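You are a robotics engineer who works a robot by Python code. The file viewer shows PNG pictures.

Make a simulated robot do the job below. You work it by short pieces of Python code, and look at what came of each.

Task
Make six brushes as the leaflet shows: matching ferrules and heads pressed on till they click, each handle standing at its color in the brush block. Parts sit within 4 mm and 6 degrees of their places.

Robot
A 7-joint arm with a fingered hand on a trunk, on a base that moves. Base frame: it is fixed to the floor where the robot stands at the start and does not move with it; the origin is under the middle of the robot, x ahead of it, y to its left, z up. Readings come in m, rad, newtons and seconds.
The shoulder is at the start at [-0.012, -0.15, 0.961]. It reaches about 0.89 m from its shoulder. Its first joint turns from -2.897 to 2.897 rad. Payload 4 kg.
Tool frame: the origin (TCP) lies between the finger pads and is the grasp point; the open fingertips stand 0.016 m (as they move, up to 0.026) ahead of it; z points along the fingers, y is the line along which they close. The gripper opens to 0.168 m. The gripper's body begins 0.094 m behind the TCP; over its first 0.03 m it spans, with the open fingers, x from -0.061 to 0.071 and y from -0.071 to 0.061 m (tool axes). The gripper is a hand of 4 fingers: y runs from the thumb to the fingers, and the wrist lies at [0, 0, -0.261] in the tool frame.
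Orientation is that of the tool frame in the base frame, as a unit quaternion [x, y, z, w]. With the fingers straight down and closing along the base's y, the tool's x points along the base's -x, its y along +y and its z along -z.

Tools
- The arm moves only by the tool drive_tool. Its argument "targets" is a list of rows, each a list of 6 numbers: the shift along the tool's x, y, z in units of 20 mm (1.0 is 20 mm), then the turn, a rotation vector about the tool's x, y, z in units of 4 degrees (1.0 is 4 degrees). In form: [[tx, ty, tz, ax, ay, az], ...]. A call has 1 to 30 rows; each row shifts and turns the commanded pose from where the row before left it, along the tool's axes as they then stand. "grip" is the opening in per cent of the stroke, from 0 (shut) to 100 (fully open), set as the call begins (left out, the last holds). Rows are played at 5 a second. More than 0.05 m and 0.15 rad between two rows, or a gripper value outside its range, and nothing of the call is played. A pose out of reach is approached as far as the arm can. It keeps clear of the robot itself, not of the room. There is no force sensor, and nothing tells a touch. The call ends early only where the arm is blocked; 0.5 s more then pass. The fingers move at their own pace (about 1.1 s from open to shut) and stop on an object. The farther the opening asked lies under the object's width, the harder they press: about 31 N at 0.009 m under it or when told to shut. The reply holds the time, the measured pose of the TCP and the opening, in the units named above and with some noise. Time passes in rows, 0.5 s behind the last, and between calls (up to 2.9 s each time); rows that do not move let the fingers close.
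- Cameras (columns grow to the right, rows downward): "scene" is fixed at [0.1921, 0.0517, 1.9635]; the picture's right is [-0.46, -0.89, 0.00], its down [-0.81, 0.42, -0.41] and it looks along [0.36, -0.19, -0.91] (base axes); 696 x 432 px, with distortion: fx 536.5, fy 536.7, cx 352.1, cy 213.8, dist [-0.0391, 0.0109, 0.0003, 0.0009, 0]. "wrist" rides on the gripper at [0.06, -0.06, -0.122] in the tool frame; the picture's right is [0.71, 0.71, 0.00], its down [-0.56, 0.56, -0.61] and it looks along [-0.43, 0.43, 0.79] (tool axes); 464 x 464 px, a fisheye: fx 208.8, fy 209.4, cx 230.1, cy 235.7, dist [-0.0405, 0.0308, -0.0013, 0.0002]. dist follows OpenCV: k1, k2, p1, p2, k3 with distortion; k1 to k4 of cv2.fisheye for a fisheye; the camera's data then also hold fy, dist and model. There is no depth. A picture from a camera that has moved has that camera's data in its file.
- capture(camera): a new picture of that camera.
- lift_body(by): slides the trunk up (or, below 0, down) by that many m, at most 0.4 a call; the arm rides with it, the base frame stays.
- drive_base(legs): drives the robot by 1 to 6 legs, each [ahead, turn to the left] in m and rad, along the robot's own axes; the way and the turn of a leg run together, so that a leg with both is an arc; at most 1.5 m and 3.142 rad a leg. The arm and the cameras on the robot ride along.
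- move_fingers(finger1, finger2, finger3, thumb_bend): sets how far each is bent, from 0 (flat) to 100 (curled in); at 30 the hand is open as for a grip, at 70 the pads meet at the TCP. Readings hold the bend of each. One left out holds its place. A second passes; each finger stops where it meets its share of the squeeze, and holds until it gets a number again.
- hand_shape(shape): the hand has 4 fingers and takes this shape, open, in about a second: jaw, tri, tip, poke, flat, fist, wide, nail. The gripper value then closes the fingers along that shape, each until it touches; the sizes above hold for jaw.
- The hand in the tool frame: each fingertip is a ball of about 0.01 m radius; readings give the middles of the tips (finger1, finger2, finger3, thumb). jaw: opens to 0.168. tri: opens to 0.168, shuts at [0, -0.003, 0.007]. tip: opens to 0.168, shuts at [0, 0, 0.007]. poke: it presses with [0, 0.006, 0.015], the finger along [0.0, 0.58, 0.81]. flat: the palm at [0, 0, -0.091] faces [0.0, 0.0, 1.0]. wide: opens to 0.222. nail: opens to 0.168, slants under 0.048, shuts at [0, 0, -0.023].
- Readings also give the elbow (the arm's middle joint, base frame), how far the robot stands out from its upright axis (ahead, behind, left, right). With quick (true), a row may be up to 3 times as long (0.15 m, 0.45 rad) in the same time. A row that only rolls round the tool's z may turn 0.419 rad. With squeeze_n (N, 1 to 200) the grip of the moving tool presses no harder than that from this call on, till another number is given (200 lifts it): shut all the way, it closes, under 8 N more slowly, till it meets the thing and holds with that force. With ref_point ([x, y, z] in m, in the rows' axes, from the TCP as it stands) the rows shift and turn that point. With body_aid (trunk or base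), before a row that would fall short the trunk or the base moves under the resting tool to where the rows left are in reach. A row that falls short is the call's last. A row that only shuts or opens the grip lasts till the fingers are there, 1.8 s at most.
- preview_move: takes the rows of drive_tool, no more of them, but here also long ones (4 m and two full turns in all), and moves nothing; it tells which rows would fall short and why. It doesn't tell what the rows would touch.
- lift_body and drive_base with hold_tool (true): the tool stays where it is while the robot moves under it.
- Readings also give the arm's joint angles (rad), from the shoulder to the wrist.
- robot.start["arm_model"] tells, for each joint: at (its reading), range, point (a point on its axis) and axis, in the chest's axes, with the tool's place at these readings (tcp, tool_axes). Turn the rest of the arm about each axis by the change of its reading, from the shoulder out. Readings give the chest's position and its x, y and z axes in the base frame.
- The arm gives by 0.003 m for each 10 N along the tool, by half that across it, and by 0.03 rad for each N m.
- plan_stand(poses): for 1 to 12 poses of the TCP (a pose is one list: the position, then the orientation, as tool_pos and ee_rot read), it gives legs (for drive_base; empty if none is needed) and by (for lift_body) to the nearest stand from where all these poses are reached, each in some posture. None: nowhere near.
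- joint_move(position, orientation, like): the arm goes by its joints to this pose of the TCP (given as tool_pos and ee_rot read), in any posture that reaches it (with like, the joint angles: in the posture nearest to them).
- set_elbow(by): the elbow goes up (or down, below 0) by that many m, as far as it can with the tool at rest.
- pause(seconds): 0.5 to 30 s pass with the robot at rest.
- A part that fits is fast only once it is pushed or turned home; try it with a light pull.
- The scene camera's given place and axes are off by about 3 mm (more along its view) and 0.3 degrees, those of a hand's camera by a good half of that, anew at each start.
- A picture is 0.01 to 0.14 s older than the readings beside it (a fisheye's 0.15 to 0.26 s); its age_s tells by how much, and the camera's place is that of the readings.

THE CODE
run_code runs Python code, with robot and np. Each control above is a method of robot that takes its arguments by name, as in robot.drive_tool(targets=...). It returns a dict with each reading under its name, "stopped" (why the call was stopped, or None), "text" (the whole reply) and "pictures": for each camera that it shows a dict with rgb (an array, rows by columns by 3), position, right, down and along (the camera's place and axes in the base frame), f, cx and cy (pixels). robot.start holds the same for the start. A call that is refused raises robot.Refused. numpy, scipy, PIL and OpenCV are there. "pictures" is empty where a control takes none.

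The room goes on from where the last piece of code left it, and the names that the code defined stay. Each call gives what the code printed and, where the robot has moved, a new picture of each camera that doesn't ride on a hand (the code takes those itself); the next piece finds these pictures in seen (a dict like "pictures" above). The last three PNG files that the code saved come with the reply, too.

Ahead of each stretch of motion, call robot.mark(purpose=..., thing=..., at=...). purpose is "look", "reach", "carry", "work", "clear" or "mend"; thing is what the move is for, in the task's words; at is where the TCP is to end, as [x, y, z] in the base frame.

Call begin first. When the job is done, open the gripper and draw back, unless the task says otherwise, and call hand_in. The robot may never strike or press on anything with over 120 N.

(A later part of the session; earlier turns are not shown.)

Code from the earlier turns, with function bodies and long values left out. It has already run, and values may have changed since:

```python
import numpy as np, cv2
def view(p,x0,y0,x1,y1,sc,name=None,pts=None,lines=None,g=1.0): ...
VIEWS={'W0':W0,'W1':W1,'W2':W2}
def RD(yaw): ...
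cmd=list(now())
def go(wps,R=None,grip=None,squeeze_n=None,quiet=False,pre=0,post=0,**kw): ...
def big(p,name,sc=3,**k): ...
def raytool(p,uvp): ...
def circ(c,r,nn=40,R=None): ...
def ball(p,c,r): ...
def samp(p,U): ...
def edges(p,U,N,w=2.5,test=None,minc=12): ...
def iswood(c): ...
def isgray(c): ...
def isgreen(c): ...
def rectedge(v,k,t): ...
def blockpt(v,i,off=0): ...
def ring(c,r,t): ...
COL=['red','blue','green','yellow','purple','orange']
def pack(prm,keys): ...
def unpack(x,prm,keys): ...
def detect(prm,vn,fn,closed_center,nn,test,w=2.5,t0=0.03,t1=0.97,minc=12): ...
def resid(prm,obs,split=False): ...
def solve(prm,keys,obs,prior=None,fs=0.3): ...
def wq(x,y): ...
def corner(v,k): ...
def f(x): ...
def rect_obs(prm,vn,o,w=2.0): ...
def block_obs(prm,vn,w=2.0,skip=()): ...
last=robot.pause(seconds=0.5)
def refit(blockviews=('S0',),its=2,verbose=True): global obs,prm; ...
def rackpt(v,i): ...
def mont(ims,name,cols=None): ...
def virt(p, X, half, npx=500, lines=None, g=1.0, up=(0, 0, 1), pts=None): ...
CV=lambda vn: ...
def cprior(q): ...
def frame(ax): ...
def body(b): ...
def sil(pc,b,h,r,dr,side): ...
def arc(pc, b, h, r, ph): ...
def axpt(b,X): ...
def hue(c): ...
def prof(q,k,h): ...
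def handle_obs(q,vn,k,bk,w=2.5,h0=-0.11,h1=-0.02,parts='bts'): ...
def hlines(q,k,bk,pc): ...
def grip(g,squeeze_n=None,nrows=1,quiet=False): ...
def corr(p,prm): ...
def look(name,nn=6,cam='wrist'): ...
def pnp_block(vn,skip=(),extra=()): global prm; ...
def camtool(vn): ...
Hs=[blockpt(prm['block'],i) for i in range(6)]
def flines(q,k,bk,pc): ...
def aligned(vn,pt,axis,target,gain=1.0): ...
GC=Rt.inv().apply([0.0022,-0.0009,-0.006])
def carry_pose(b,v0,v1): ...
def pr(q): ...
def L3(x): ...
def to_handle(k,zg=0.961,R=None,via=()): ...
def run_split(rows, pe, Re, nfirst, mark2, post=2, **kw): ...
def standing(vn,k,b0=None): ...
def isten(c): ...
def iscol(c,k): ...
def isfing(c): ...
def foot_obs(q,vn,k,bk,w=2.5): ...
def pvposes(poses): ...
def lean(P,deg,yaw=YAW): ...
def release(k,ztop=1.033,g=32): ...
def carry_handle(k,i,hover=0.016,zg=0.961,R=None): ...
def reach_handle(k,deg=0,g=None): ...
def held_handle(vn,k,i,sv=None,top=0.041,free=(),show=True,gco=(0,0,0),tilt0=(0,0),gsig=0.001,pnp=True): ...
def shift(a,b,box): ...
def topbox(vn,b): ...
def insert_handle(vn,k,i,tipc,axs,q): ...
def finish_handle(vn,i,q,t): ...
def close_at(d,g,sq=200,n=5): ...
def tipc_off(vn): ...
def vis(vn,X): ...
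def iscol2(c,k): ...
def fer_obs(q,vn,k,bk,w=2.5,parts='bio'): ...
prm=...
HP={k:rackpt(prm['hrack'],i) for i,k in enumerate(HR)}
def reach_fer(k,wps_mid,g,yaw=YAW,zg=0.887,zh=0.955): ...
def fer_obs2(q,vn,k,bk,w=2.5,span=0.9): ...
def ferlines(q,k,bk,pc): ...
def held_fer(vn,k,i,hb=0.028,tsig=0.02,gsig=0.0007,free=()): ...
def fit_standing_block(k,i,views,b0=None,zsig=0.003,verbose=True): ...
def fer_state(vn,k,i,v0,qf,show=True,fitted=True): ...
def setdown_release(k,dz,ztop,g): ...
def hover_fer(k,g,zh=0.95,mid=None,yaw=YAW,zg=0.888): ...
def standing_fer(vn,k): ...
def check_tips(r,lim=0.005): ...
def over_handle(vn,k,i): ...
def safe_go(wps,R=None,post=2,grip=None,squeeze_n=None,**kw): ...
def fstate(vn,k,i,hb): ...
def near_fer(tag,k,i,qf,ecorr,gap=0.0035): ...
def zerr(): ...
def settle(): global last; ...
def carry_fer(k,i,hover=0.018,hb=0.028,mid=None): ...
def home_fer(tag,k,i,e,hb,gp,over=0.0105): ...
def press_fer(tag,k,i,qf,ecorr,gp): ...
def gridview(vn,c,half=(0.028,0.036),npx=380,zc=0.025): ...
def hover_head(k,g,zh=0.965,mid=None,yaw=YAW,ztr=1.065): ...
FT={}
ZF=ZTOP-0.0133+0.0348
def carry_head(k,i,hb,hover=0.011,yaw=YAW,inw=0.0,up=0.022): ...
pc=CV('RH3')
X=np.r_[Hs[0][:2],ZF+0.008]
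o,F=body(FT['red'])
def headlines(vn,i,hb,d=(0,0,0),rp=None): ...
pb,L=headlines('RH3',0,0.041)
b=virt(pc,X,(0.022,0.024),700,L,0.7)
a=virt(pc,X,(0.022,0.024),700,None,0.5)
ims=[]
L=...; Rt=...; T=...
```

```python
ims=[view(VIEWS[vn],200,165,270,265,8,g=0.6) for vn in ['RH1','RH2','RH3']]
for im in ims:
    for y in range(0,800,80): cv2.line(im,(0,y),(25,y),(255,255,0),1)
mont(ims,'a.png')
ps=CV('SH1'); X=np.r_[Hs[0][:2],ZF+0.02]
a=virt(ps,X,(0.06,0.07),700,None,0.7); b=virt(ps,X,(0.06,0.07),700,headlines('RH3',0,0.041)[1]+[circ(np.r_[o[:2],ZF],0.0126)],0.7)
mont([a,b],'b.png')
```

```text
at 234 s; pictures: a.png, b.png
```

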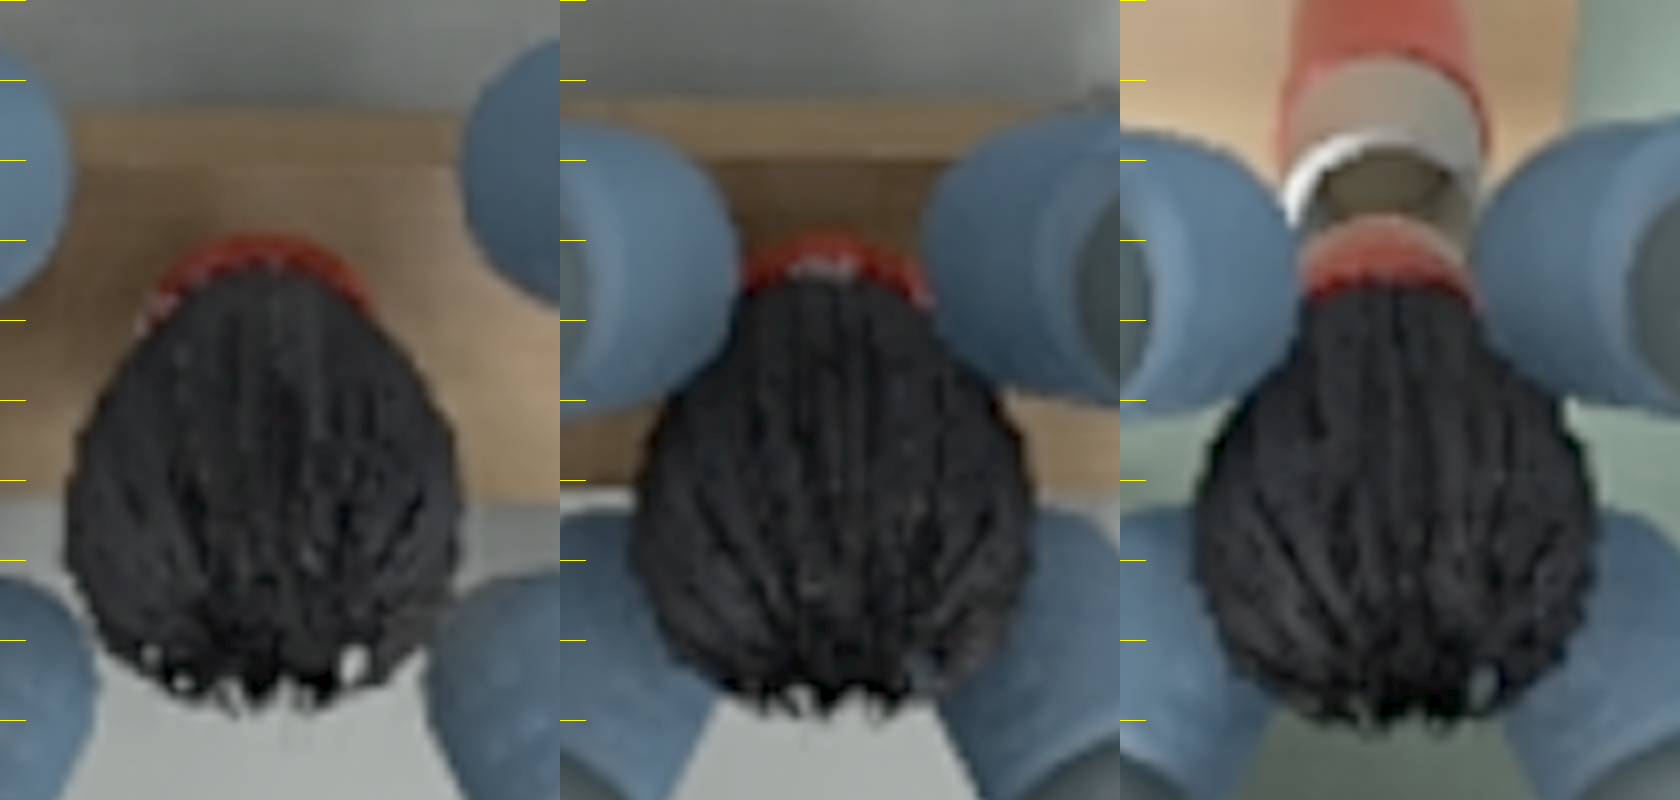

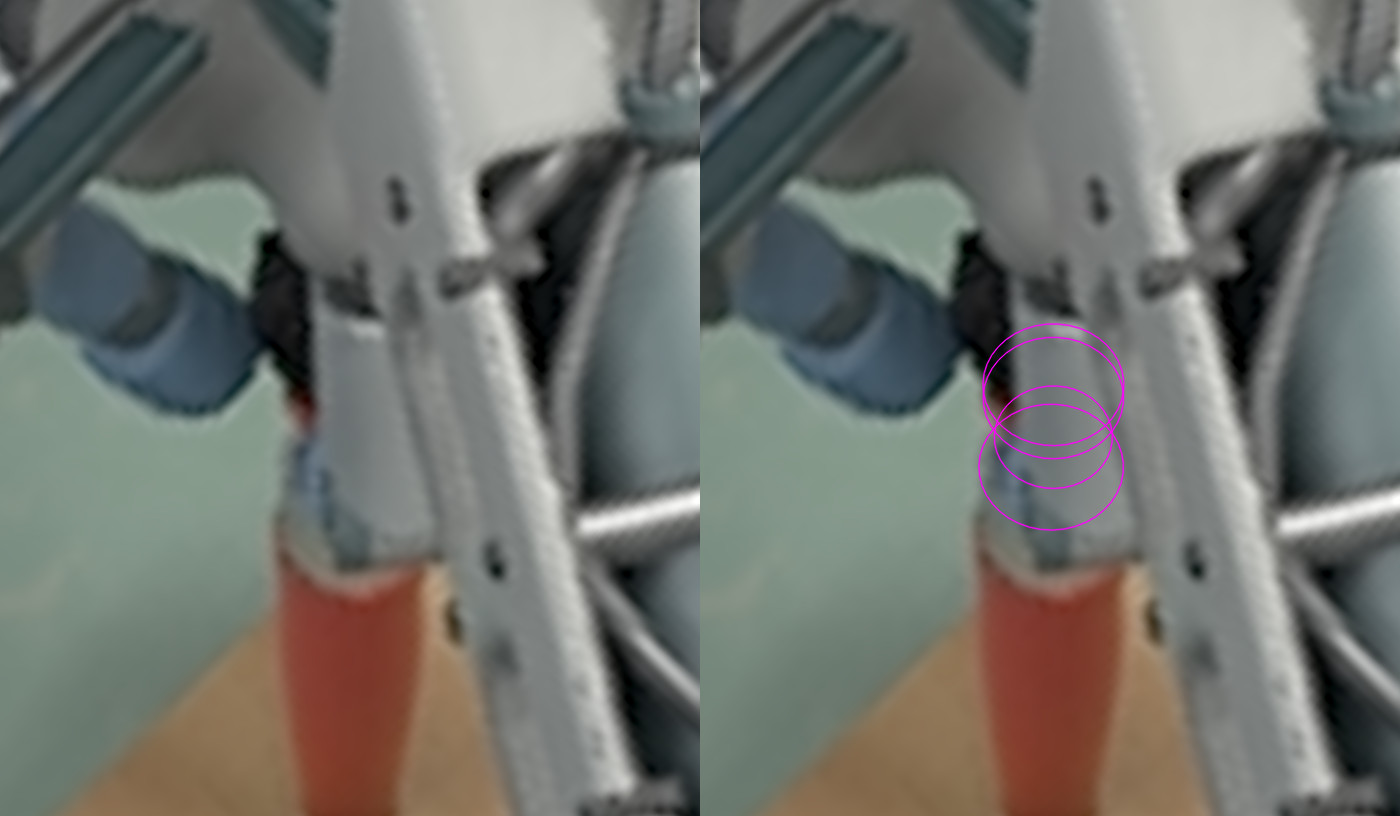

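```python
G=cmd[0]+np.array([0.0004,-0.0001,-0.019])
robot.mark(purpose='carry',thing='red head',at=L3(G))
go([G],v=0.03,v0=0.015,v1=0.01,acc=0.2); settle(); print('zerr',zerr())
look('RH4',6); pnp_block('RH4',skip=tuple(range(6)))
def showhead(vn,i,name='a.png',prev=None,hw=0.024):
    X=np.r_[Hs[i][:2],ZF]; ims=[]
    for v in ([prev] if prev else [])+[vn]:
        ims.append(virt(CV(v),X,(hw,hw*1.5),620,None,0.6))
    o,F=body(FT[COL[i]]); ro=0.0126-0.001*i
    ims.append(virt(CV(vn),X,(hw,hw*1.5),620,[circ(np.r_[o[:2],ZF],ro),circ(np.r_[o[:2],ZF],ro-0.0022),circ(np.r_[o[:2],o[2]],ro)],0.6))
    mont(ims,name); print('true tcp',camtool(vn)[0],'cmd',cmd[0])
showhead('RH4',0,prev='RH3')
```

```text
n 4 t 235.0 stop None pos [0.6853 0.2441 1.0599] err mm [ 0.7 -1.5  2.7] rot err [-0.01 -0.01 -0.06] read-cam [-0.2 -0.5 -1.3] w 0.0369
   q [-0.698, -0.229, 0.782, 0.728, -0.012, 1.632, 0.182] chest z 1.105 tips [[25.2, -0.7, 5.0], [0.5, 25.0, 5.6], [-24.0, 0.3, 4.9], [-0.2, -23.8, 5.1]]
zerr 0.002055335455695806
pnp RH4 dt mm [-0.85  2.79 -2.49] dr deg [-0.18 -0.23  0.04] n 9 mad 0.133
true tcp [0.6849 0.2463 1.0578] cmd [0.6846 0.2456 1.0572]
at 235 s; pictures: scene, a.png
```

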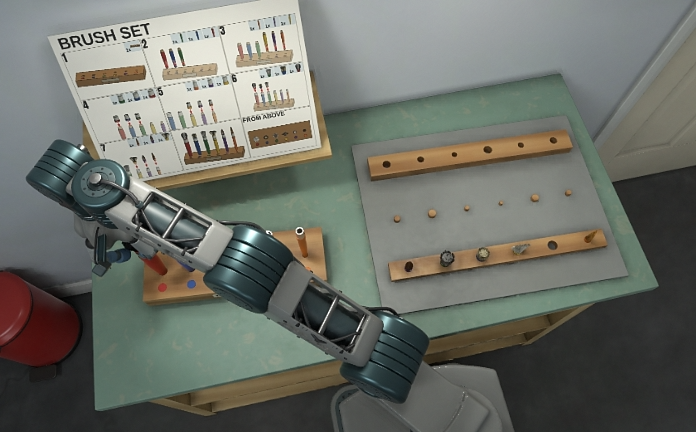

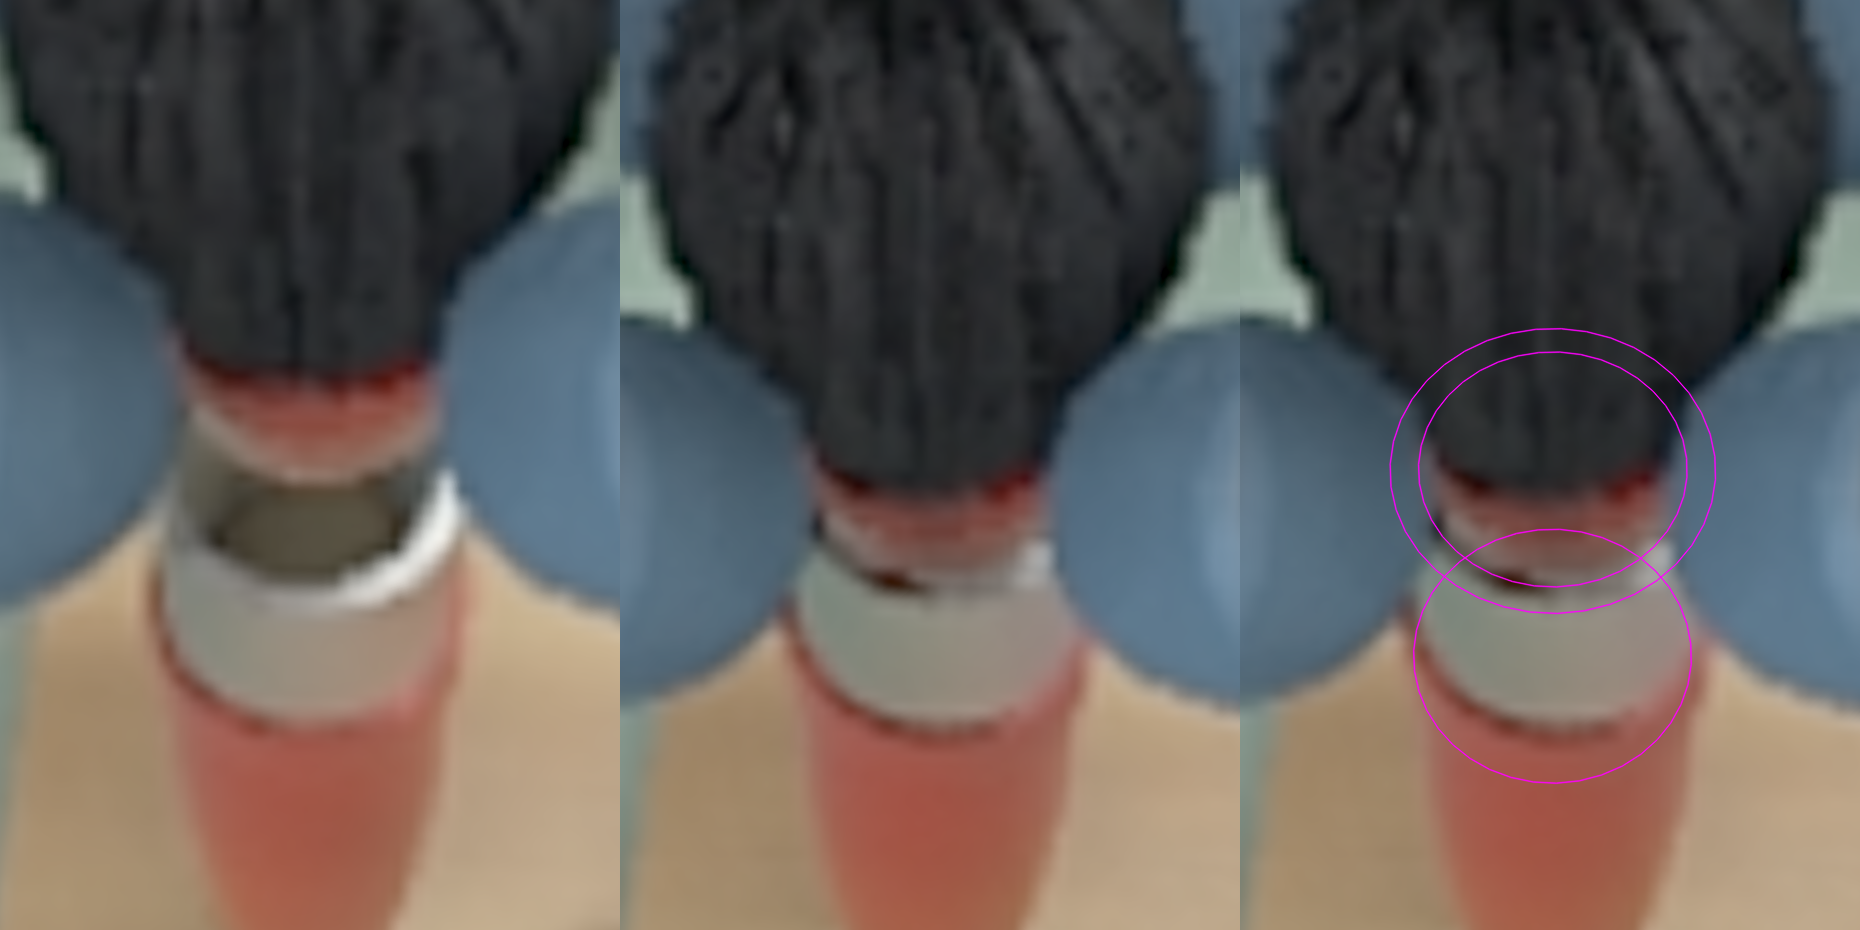

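```python
for k in COL: print(k,np.round(prm['F'+k]*1e3,1),FT[k])
pc=CV('RH4'); ims=[]
for i in [1,2,3]:
    k=COL[i]; q=dict(prm); q['tmp']=FT[k]
    ims.append(virt(pc,np.r_[Hs[i][:2],ZF-0.015],(0.024,0.036),500,ferlines(q,k,'tmp',pc),0.6))
mont(ims,'a.png')
```

```text
red [14.1 12.8 10.5 34.8 11.6] [0.6866 0.2465 0.9904 0.     0.    ]
blue [13.1 11.8  9.5 34.8 11.6] [ 0.6662  0.1904  0.9904 -0.      0.    ]
green [12.1 10.8  8.5 34.8 11.6] [0.6454 0.1344 0.9904 0.     0.    ]
yellow [11.1  9.8  7.5 34.8 11.6] [0.6244 0.0784 0.9904 0.     0.    ]
purple [10.1  8.8  6.5 34.8 11.6] [ 0.6039  0.0213  0.9904 -0.      0.    ]
orange [ 9.1  7.8  5.5 34.8 11.6] [ 0.5838 -0.0349  0.9904 -0.      0.    ]
at 235 s; pictures: a.png
```

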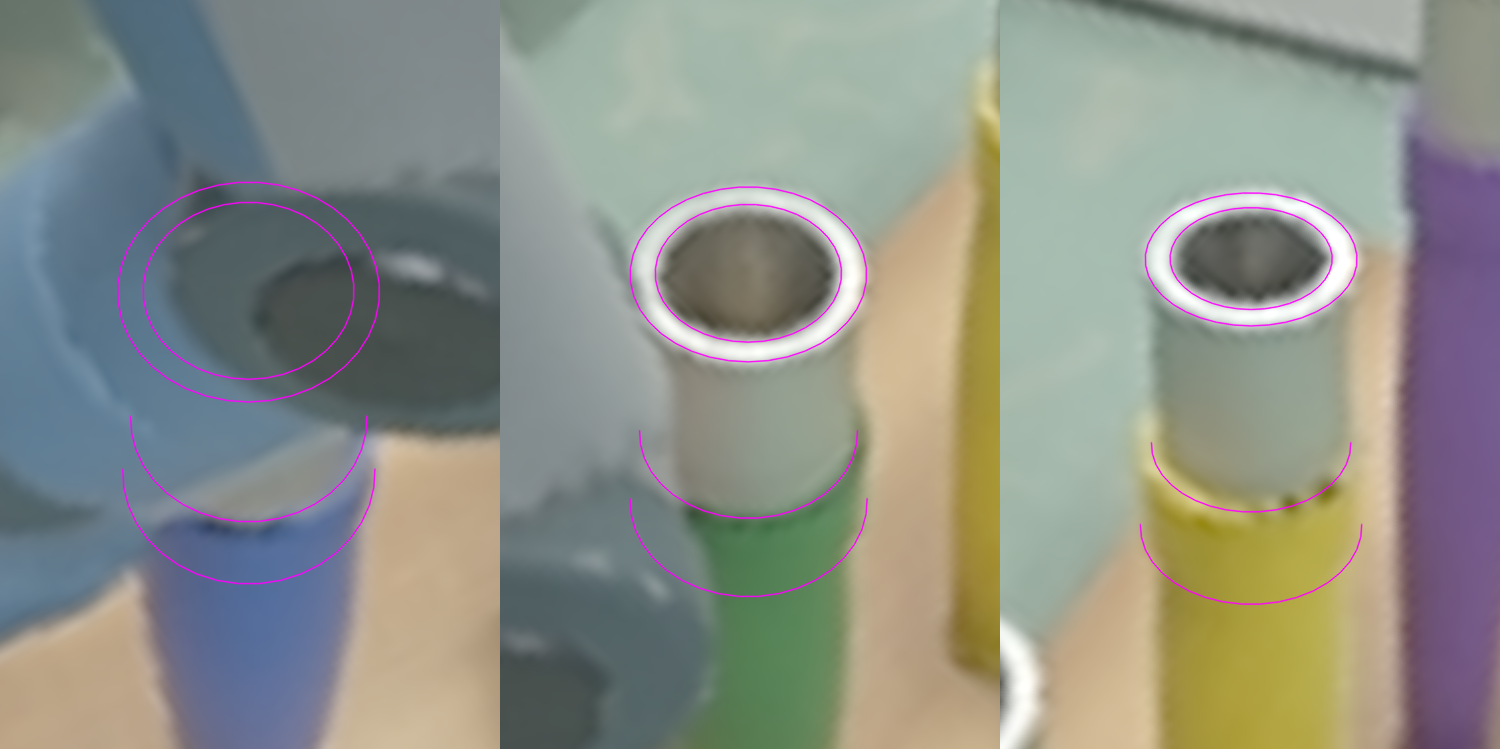

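```python
G=cmd[0]+np.array([0,0,-0.018])
robot.mark(purpose='work',thing='red head',at=L3(G))
r=go([G],v=0.025,v0=0.012,v1=0.01,acc=0.2,grip=12.5,post=1); print('zerr',zerr())
look('RH5',6); pnp_block('RH5',skip=tuple(range(6))); showhead('RH5',0,prev='RH4')
```

```text
n 5 t 237.0 stop None pos [0.6843 0.2442 1.0476] err mm [-0.3 -1.4  8.4] rot err [ 0.31 -0.37 -0.09] read-cam [ 2.1 -1.2  0.9] w 0.0371
   q [-0.632, -0.309, 0.78, 0.773, -0.051, 1.58, 0.236] chest z 1.1065 tips [[24.0, -0.1, 5.4], [0.6, 24.9, 5.4], [-24.0, 0.3, 4.9], [-0.2, -23.8, 5.1]]
zerr 0.008846202575656825
pnp RH5 dt mm [ 1.14  2.02 -0.18] dr deg [-0.08  0.05  0.01] n 9 mad 0.118
true tcp [0.6853 0.2461 1.0474] cmd [0.6846 0.2456 1.0392]
at 237 s; pictures: scene, a.png
```

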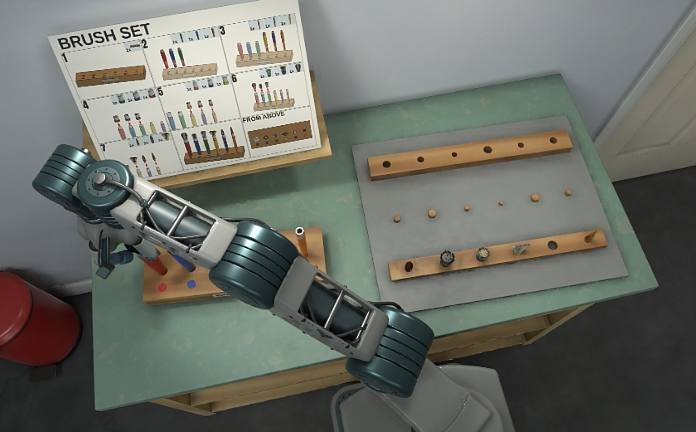

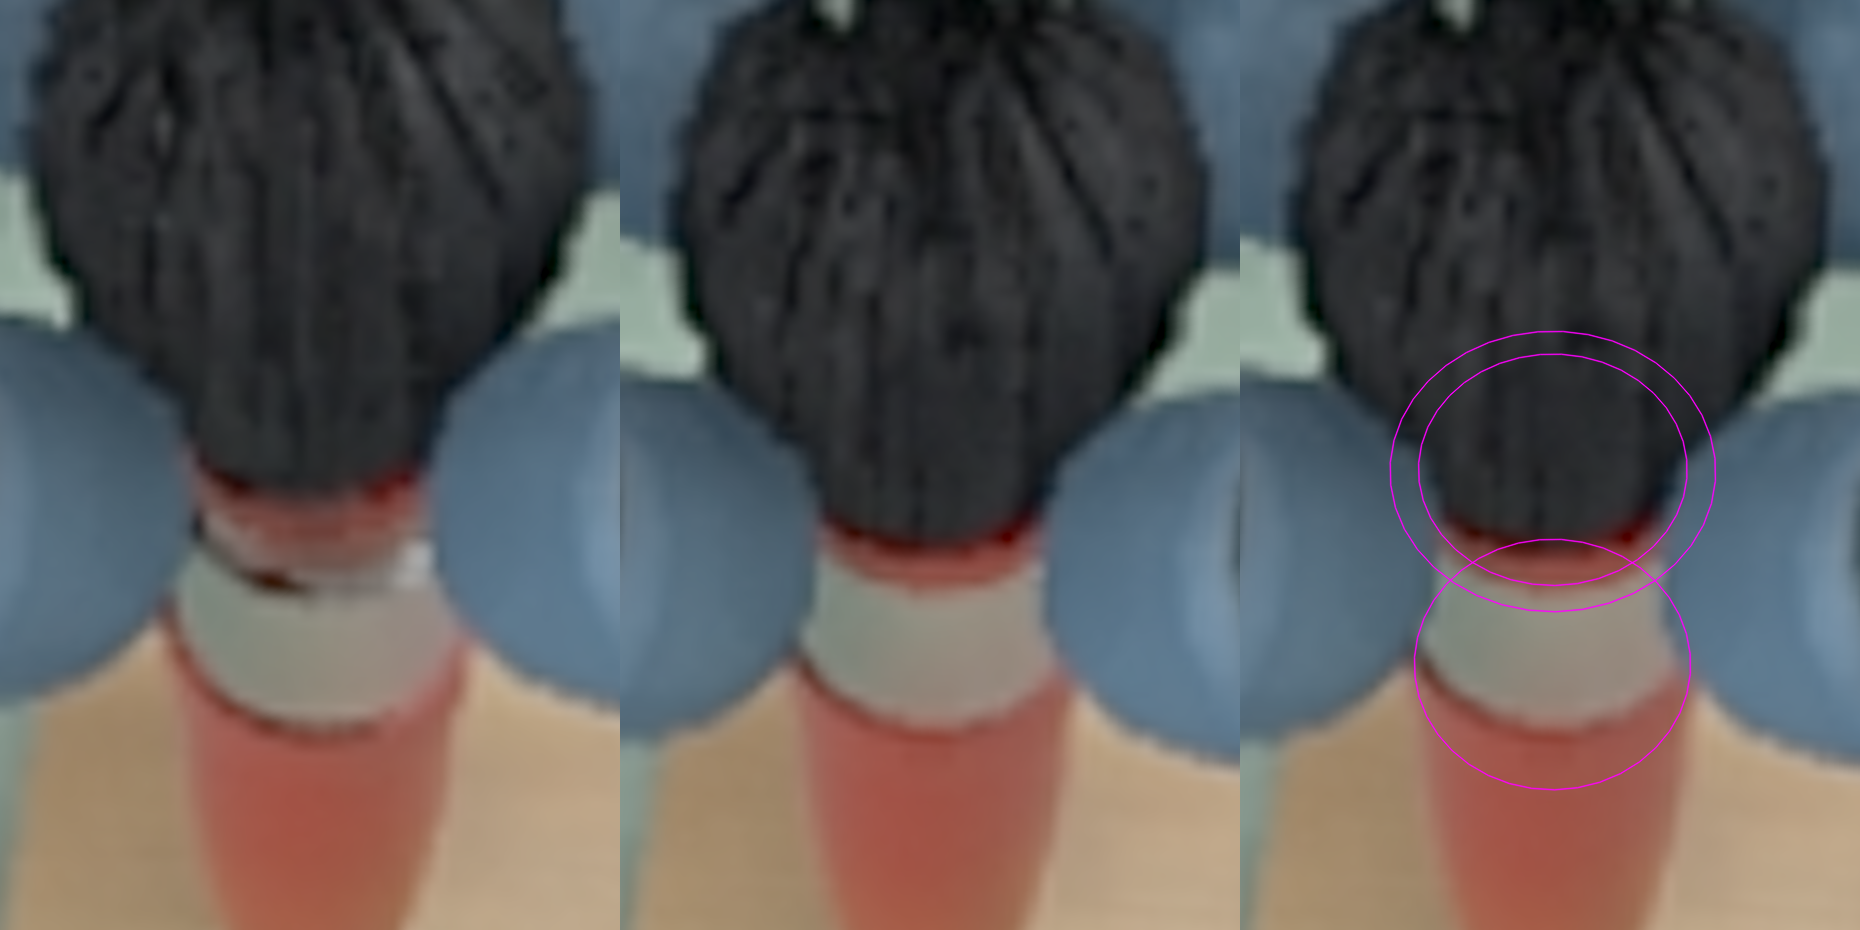

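```python
G=np.r_[cmd[0][:2],1.055]
robot.mark(purpose='work',thing='red head',at=L3(G))
r=go([G],v=0.04,v0=0.02,v1=0.015,acc=0.2); settle(); print('zerr',zerr())
look('RH6',6); pnp_block('RH6',skip=tuple(range(6))); showhead('RH6',0,prev='RH5')
mont([view(VIEWS[vn],200,140,270,240,8,g=0.6) for vn in ['RH5','RH6']],'b.png')
```

```text
n 3 t 238.2 stop None pos [0.6842 0.2442 1.0556] err mm [-0.5 -1.4  0.6] rot err [ 0.1  -0.11 -0.08] read-cam [ 2.8 -0.3 -0.8] w 0.0371
   q [-0.609, -0.344, 0.808, 0.696, -0.014, 1.635, 0.213] chest z 1.1066 tips [[24.2, -0.1, 5.4], [0.4, 24.7, 5.5], [-24.8, 0.1, 5.2], [-0.2, -23.8, 5.1]]
zerr 0.0002100130974798109
pnp RH6 dt mm [ 0.53  2.77 -0.66] dr deg [-0.24 -0.17 -0.  ] n 8 mad 0.088
true tcp [0.6851 0.2465 1.0552] cmd [0.6846 0.2456 1.055 ]
at 239 s; pictures: scene, a.png, b.png
```

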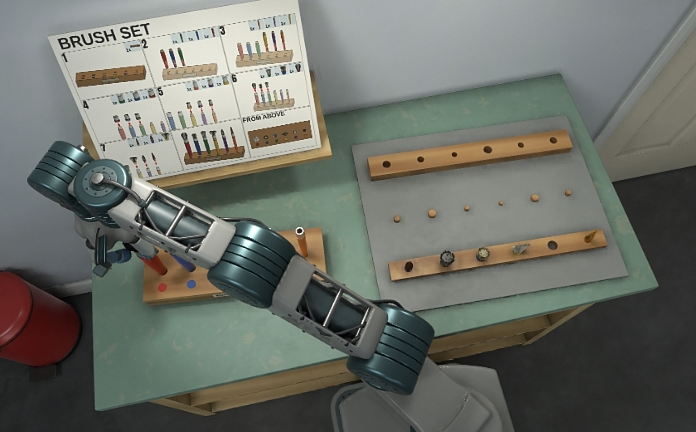

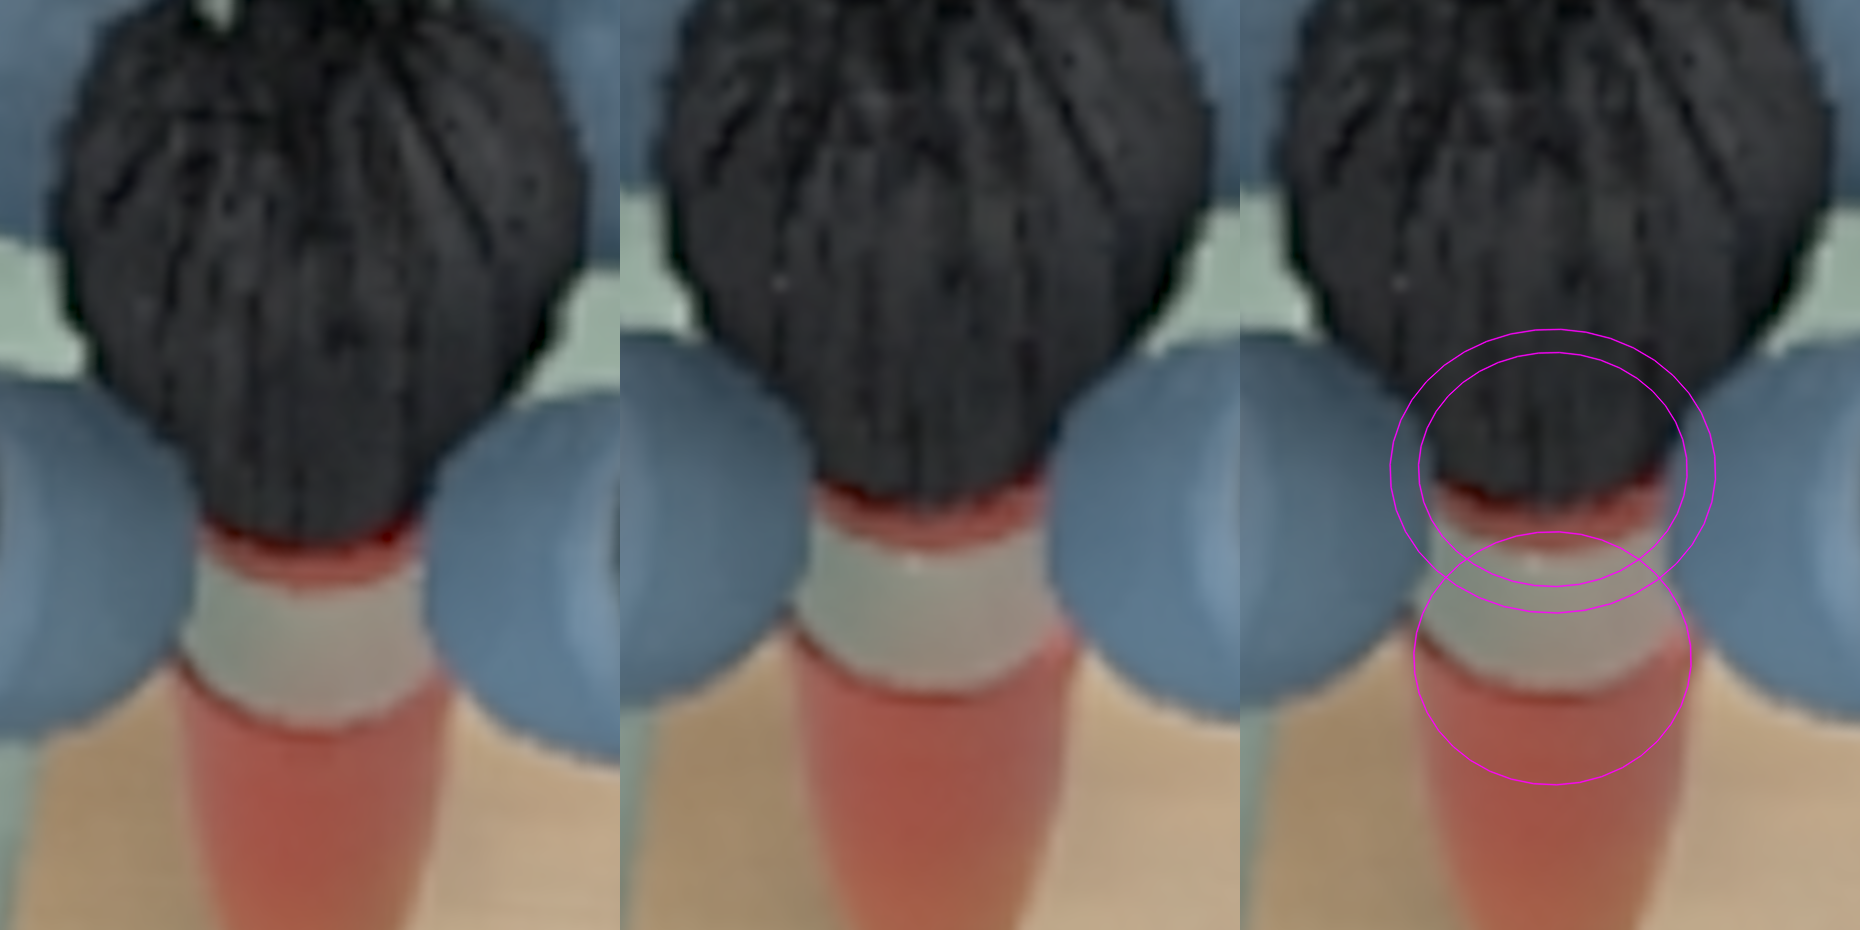

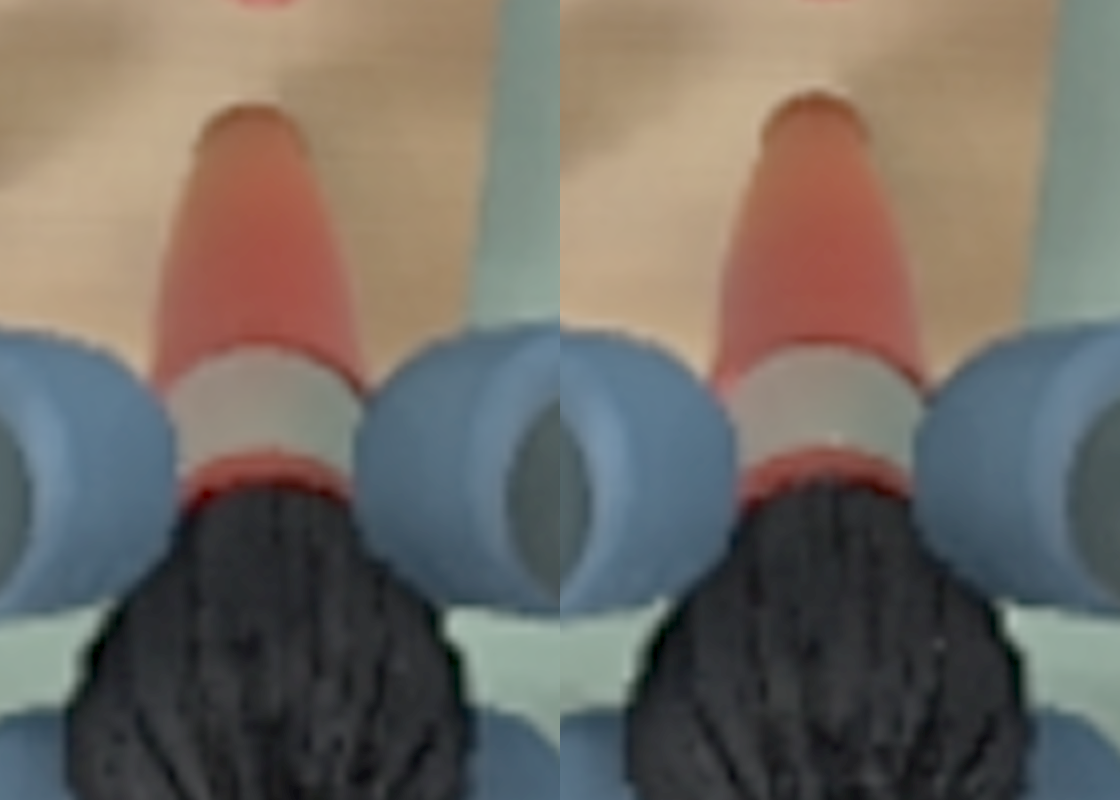

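```python
setdown_release('red head',0.008,1.089,34)
print(last['stopped'],last['tool_pos'],np.round(last['joints'],2) if 'joints' in last else last.keys())
Gb=hover_head('blue',28,ztr=1.085)
look('BH0',3)
```

```text
None [0.6853, 0.2435, 1.089] dict_keys(['stopped', 'text', 'clock', 'tool_pos', 'ee_rot', 'width', 'shape', 'bend', 'fingertips', 'joint angles', 'elbow', "joints allow a turn about the tool's z of", 'trunk travel left (down, up)', 'robot x, y, heading', 'stands out', 'chest position', 'chest axes', 'pictures'])
n 19 t 245.0 stop None pos [ 0.4128 -0.3702  0.9639] err mm [-0.2  0.9 -1.1] rot err [ 0.1   0.06 -0.01] read-cam [ 2.1 -1.8  0.3] w 0.0482
   q [0.859, -0.684, -0.25, 2.471, -0.002, 0.922, -0.929] chest z 1.1065 tips [[32.8, 0.0, 7.0], [-0.4, 33.2, 6.8], [-32.4, 0.0, 7.3], [0.3, -33.3, 5.6]]
at 245 s; pictures: scene
```

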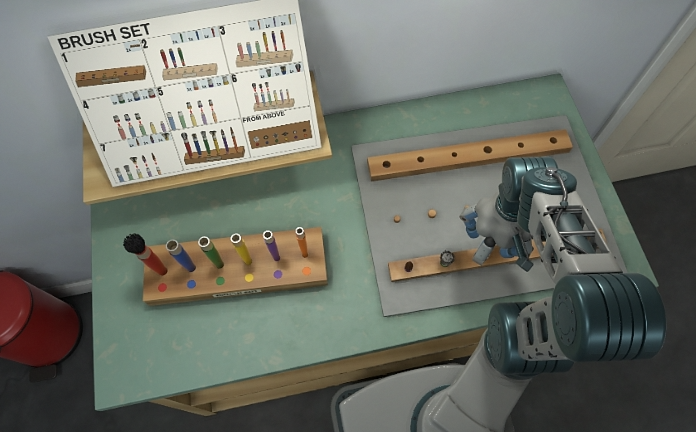

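```python
look('BH1',6); p=CV('BH1'); ims=[]
for k in ['green','blue','yellow']:
    h=HP[k]; rc=0.012-0.001*COL.index(k)
    ims.append(virt(p,h+[0,0,0.015],(0.028,0.036),620,[circ(h+[0,0,0.0005],rc),circ(h+[0,0,0.005],rc)],0.6))
mont(ims,'a.png'); big(p,'b.png',2); print(camtool('BH1')[0],cmd[0]); print([k for k in prm if not k.startswith('v')])
```

```text
[ 0.4128 -0.3702  0.9639] [ 0.413  -0.3711  0.965 ]
['wt', 'wr', 'st', 'sr', 'block', 'hrack', 'srack', 'hr', 'dot', 'bblue', 'rblue', 'tblue', 'byellow', 'ryellow', 'tyellow', 'borange', 'rorange', 'torange', 'bred', 'rred', 'tred', 'bpurple', 'rpurple', 'tpurple', 'bgreen', 'rgreen', 'tgreen', 'fred', 'fblue', 'fgreen', 'fyellow', 'fpurple', 'forange', 'Fred', 'cred', 'Fblue', 'cblue', 'Fgreen', 'cgreen', 'Fyellow', 'cyellow', 'Fpurple', 'cpurple', 'Forange', 'corange']
at 245 s; pictures: a.png, b.png
```

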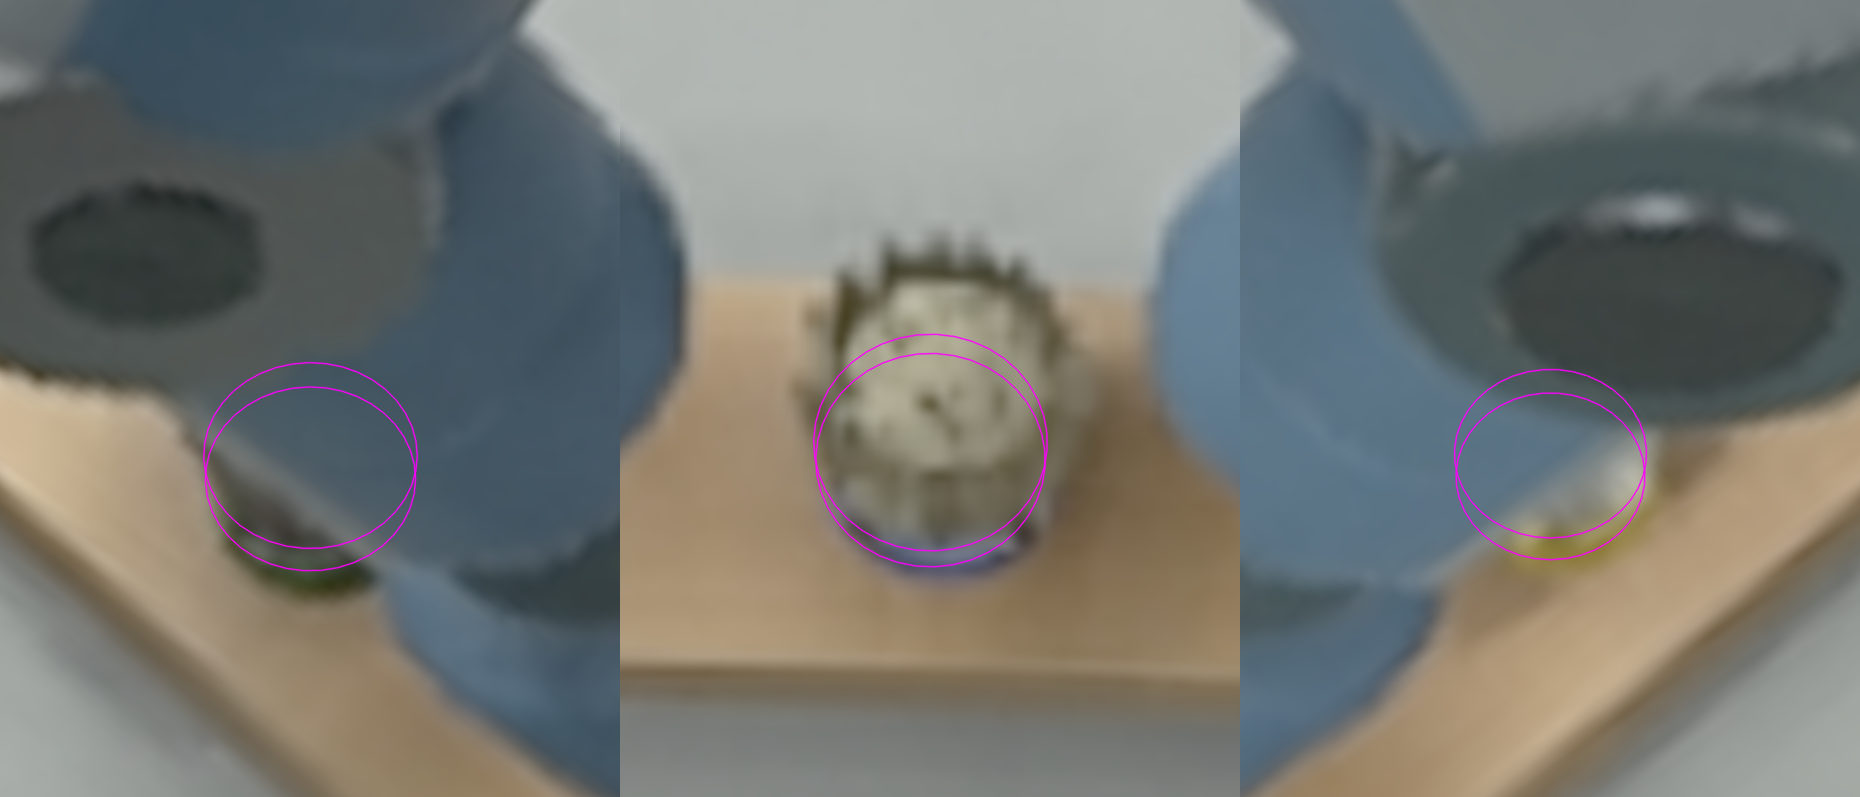

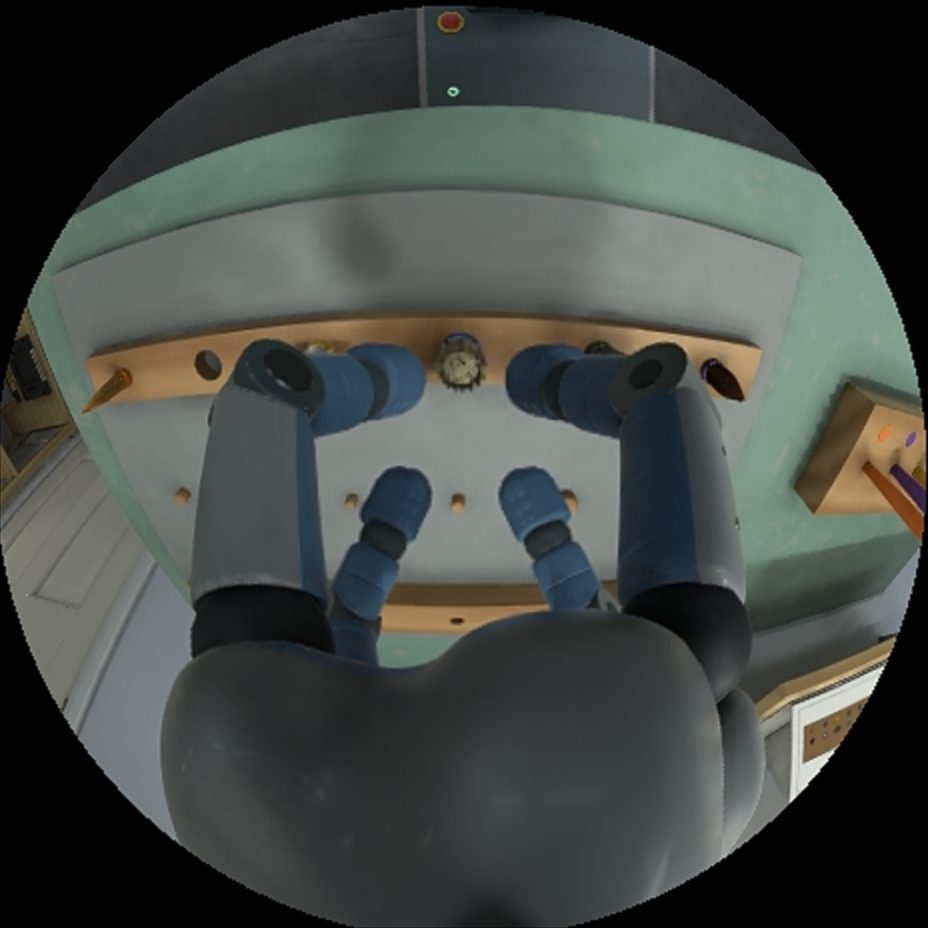

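```python
assert abs(last['joint angles'][4])<0.1
Gb=Gb+np.array([-0.001,0,0])
safe_go([Gb],v=0.08,v0=0.04,v1=0.015,acc=0.25,post=0); settle()
def pickview(vn,k,name='a.png'):
    look(vn,6); p=CV(vn); T,Rt=camtool(vn); g=T+Rt.apply(GC+np.array([0.0005,0.0003,0]))
    rc=0.012-0.001*COL.index(k); zr=0.8712; z=cmd[0][2]
    # collar as it would show if centred under the grasp point, with the commanded height
    c=np.r_[g[:2],T[2]-(z-zr)]
    a=virt(p,c+[0,0,0.012],(0.028,0.032),800,None,0.6); b=virt(p,c+[0,0,0.012],(0.028,0.032),800,[circ(c+[0,0,0.0005],rc),circ(c+[0,0,0.005],rc)],0.6)
    mont([a,b],name); print('cam tcp',T,'cmd',cmd[0],'read',last['tool_pos'],'px/mm',800/56)
pickview('BH2','blue')
```

```text
n 6 t 246.6 stop None pos [ 0.4119 -0.3709  0.8924] err mm [-0.1  0.3  0.2] rot err [ 0.15  0.05 -0.06] read-cam [ 1.6 -1.2  0.4] w 0.0482
   q [1.08, -1.009, 0.051, 2.471, 0.0, 0.618, -0.826] chest z 1.106 tips [[32.8, 0.0, 7.0], [-0.4, 33.2, 6.8], [-32.4, 0.0, 7.3], [0.3, -33.3, 5.6]]
cam tcp [ 0.4122 -0.3706  0.8923] cmd [ 0.412  -0.3711  0.8922] read [0.4137, -0.3718, 0.8926] px/mm 14.285714285714286
at 247 s; pictures: scene, a.png
```

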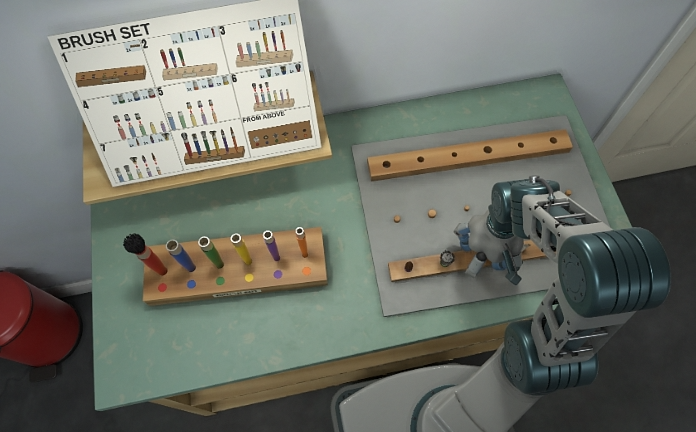

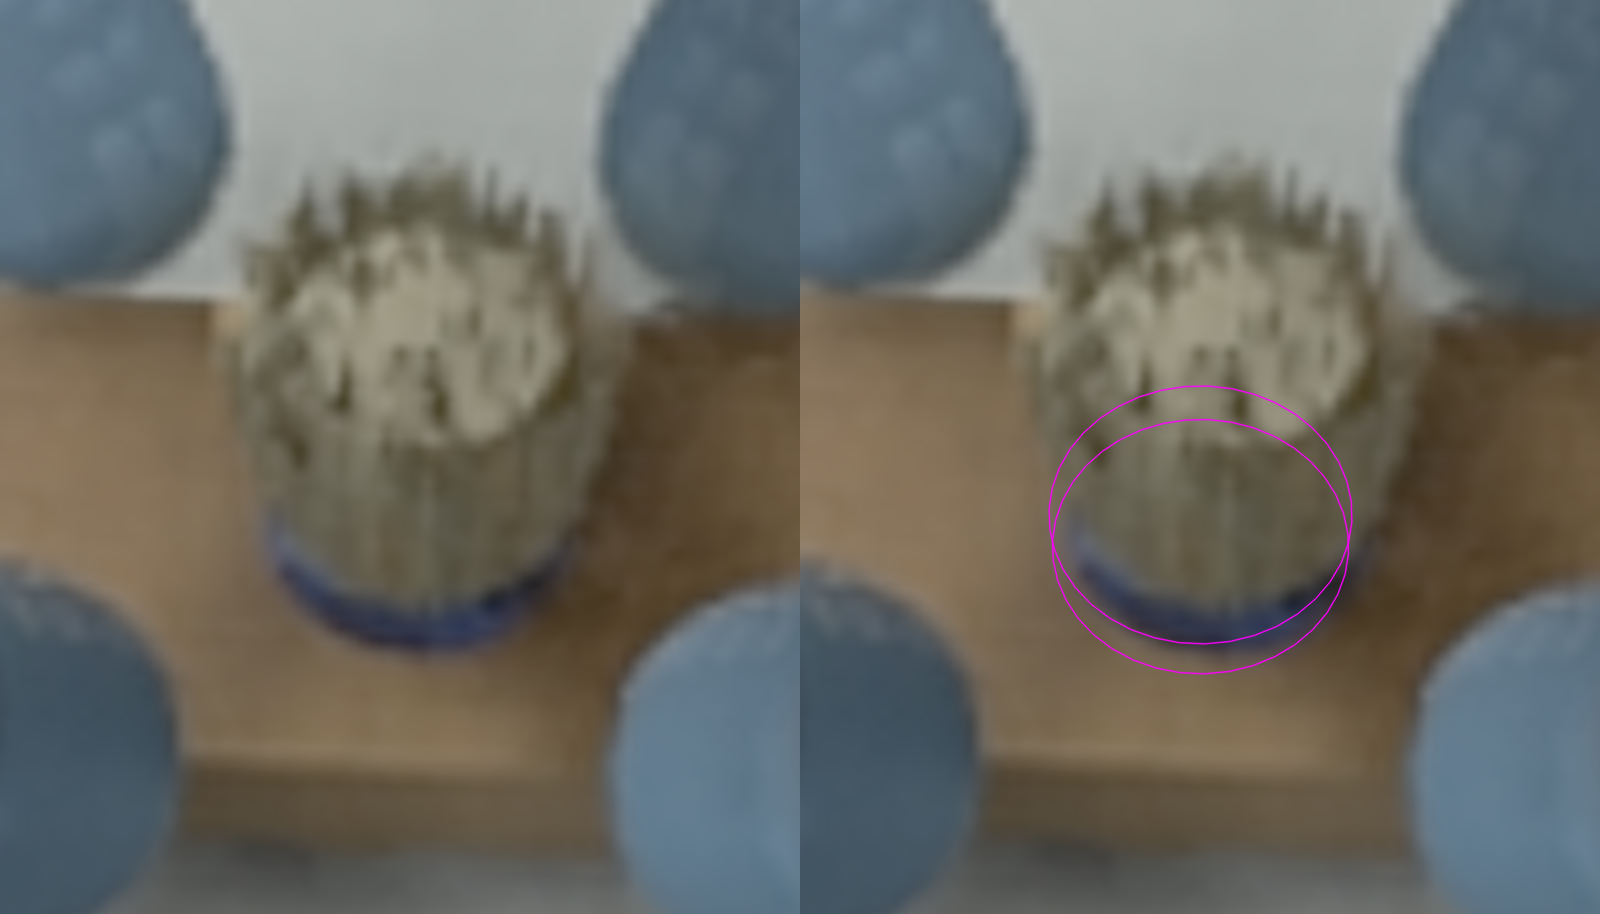

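```python
def pickimg(vn,k,z=None,npx=800):
    p=CV(vn); T,Rt=camtool(vn); g=T+Rt.apply(GC+np.array([0.0005,0.0003,0]))
    rc=0.012-0.001*COL.index(k); zr=0.8712; z=VIEWS[vn]['cmd'][0][2]
    c=np.r_[g[:2],T[2]-(z-zr)]
    tips=T+Rt.apply(VIEWS[vn]['tips']+np.r_[GC[:2]+[0.0005,0.0003],0])
    L=[circ(c+[0,0,0.0005],rc),circ(c+[0,0,0.005],rc)]
    for t in tips:
        d=t-p['position']; d/=np.linalg.norm(d); e1=np.cross(d,[0,0,1]); e1/=np.linalg.norm(e1); e2=np.cross(d,e1); a=np.linspace(0,2*np.pi,40)
        L.append(t+0.0102*(np.outer(np.cos(a),e1)+np.outer(np.sin(a),e2)))
    return virt(p,c+[0,0,0.012],(0.036,0.04),npx,L,0.6)
mont([pickimg('RH1','red'),pickimg('BH2','blue')],'a.png')
```

```text
at 247 s; pictures: a.png
```

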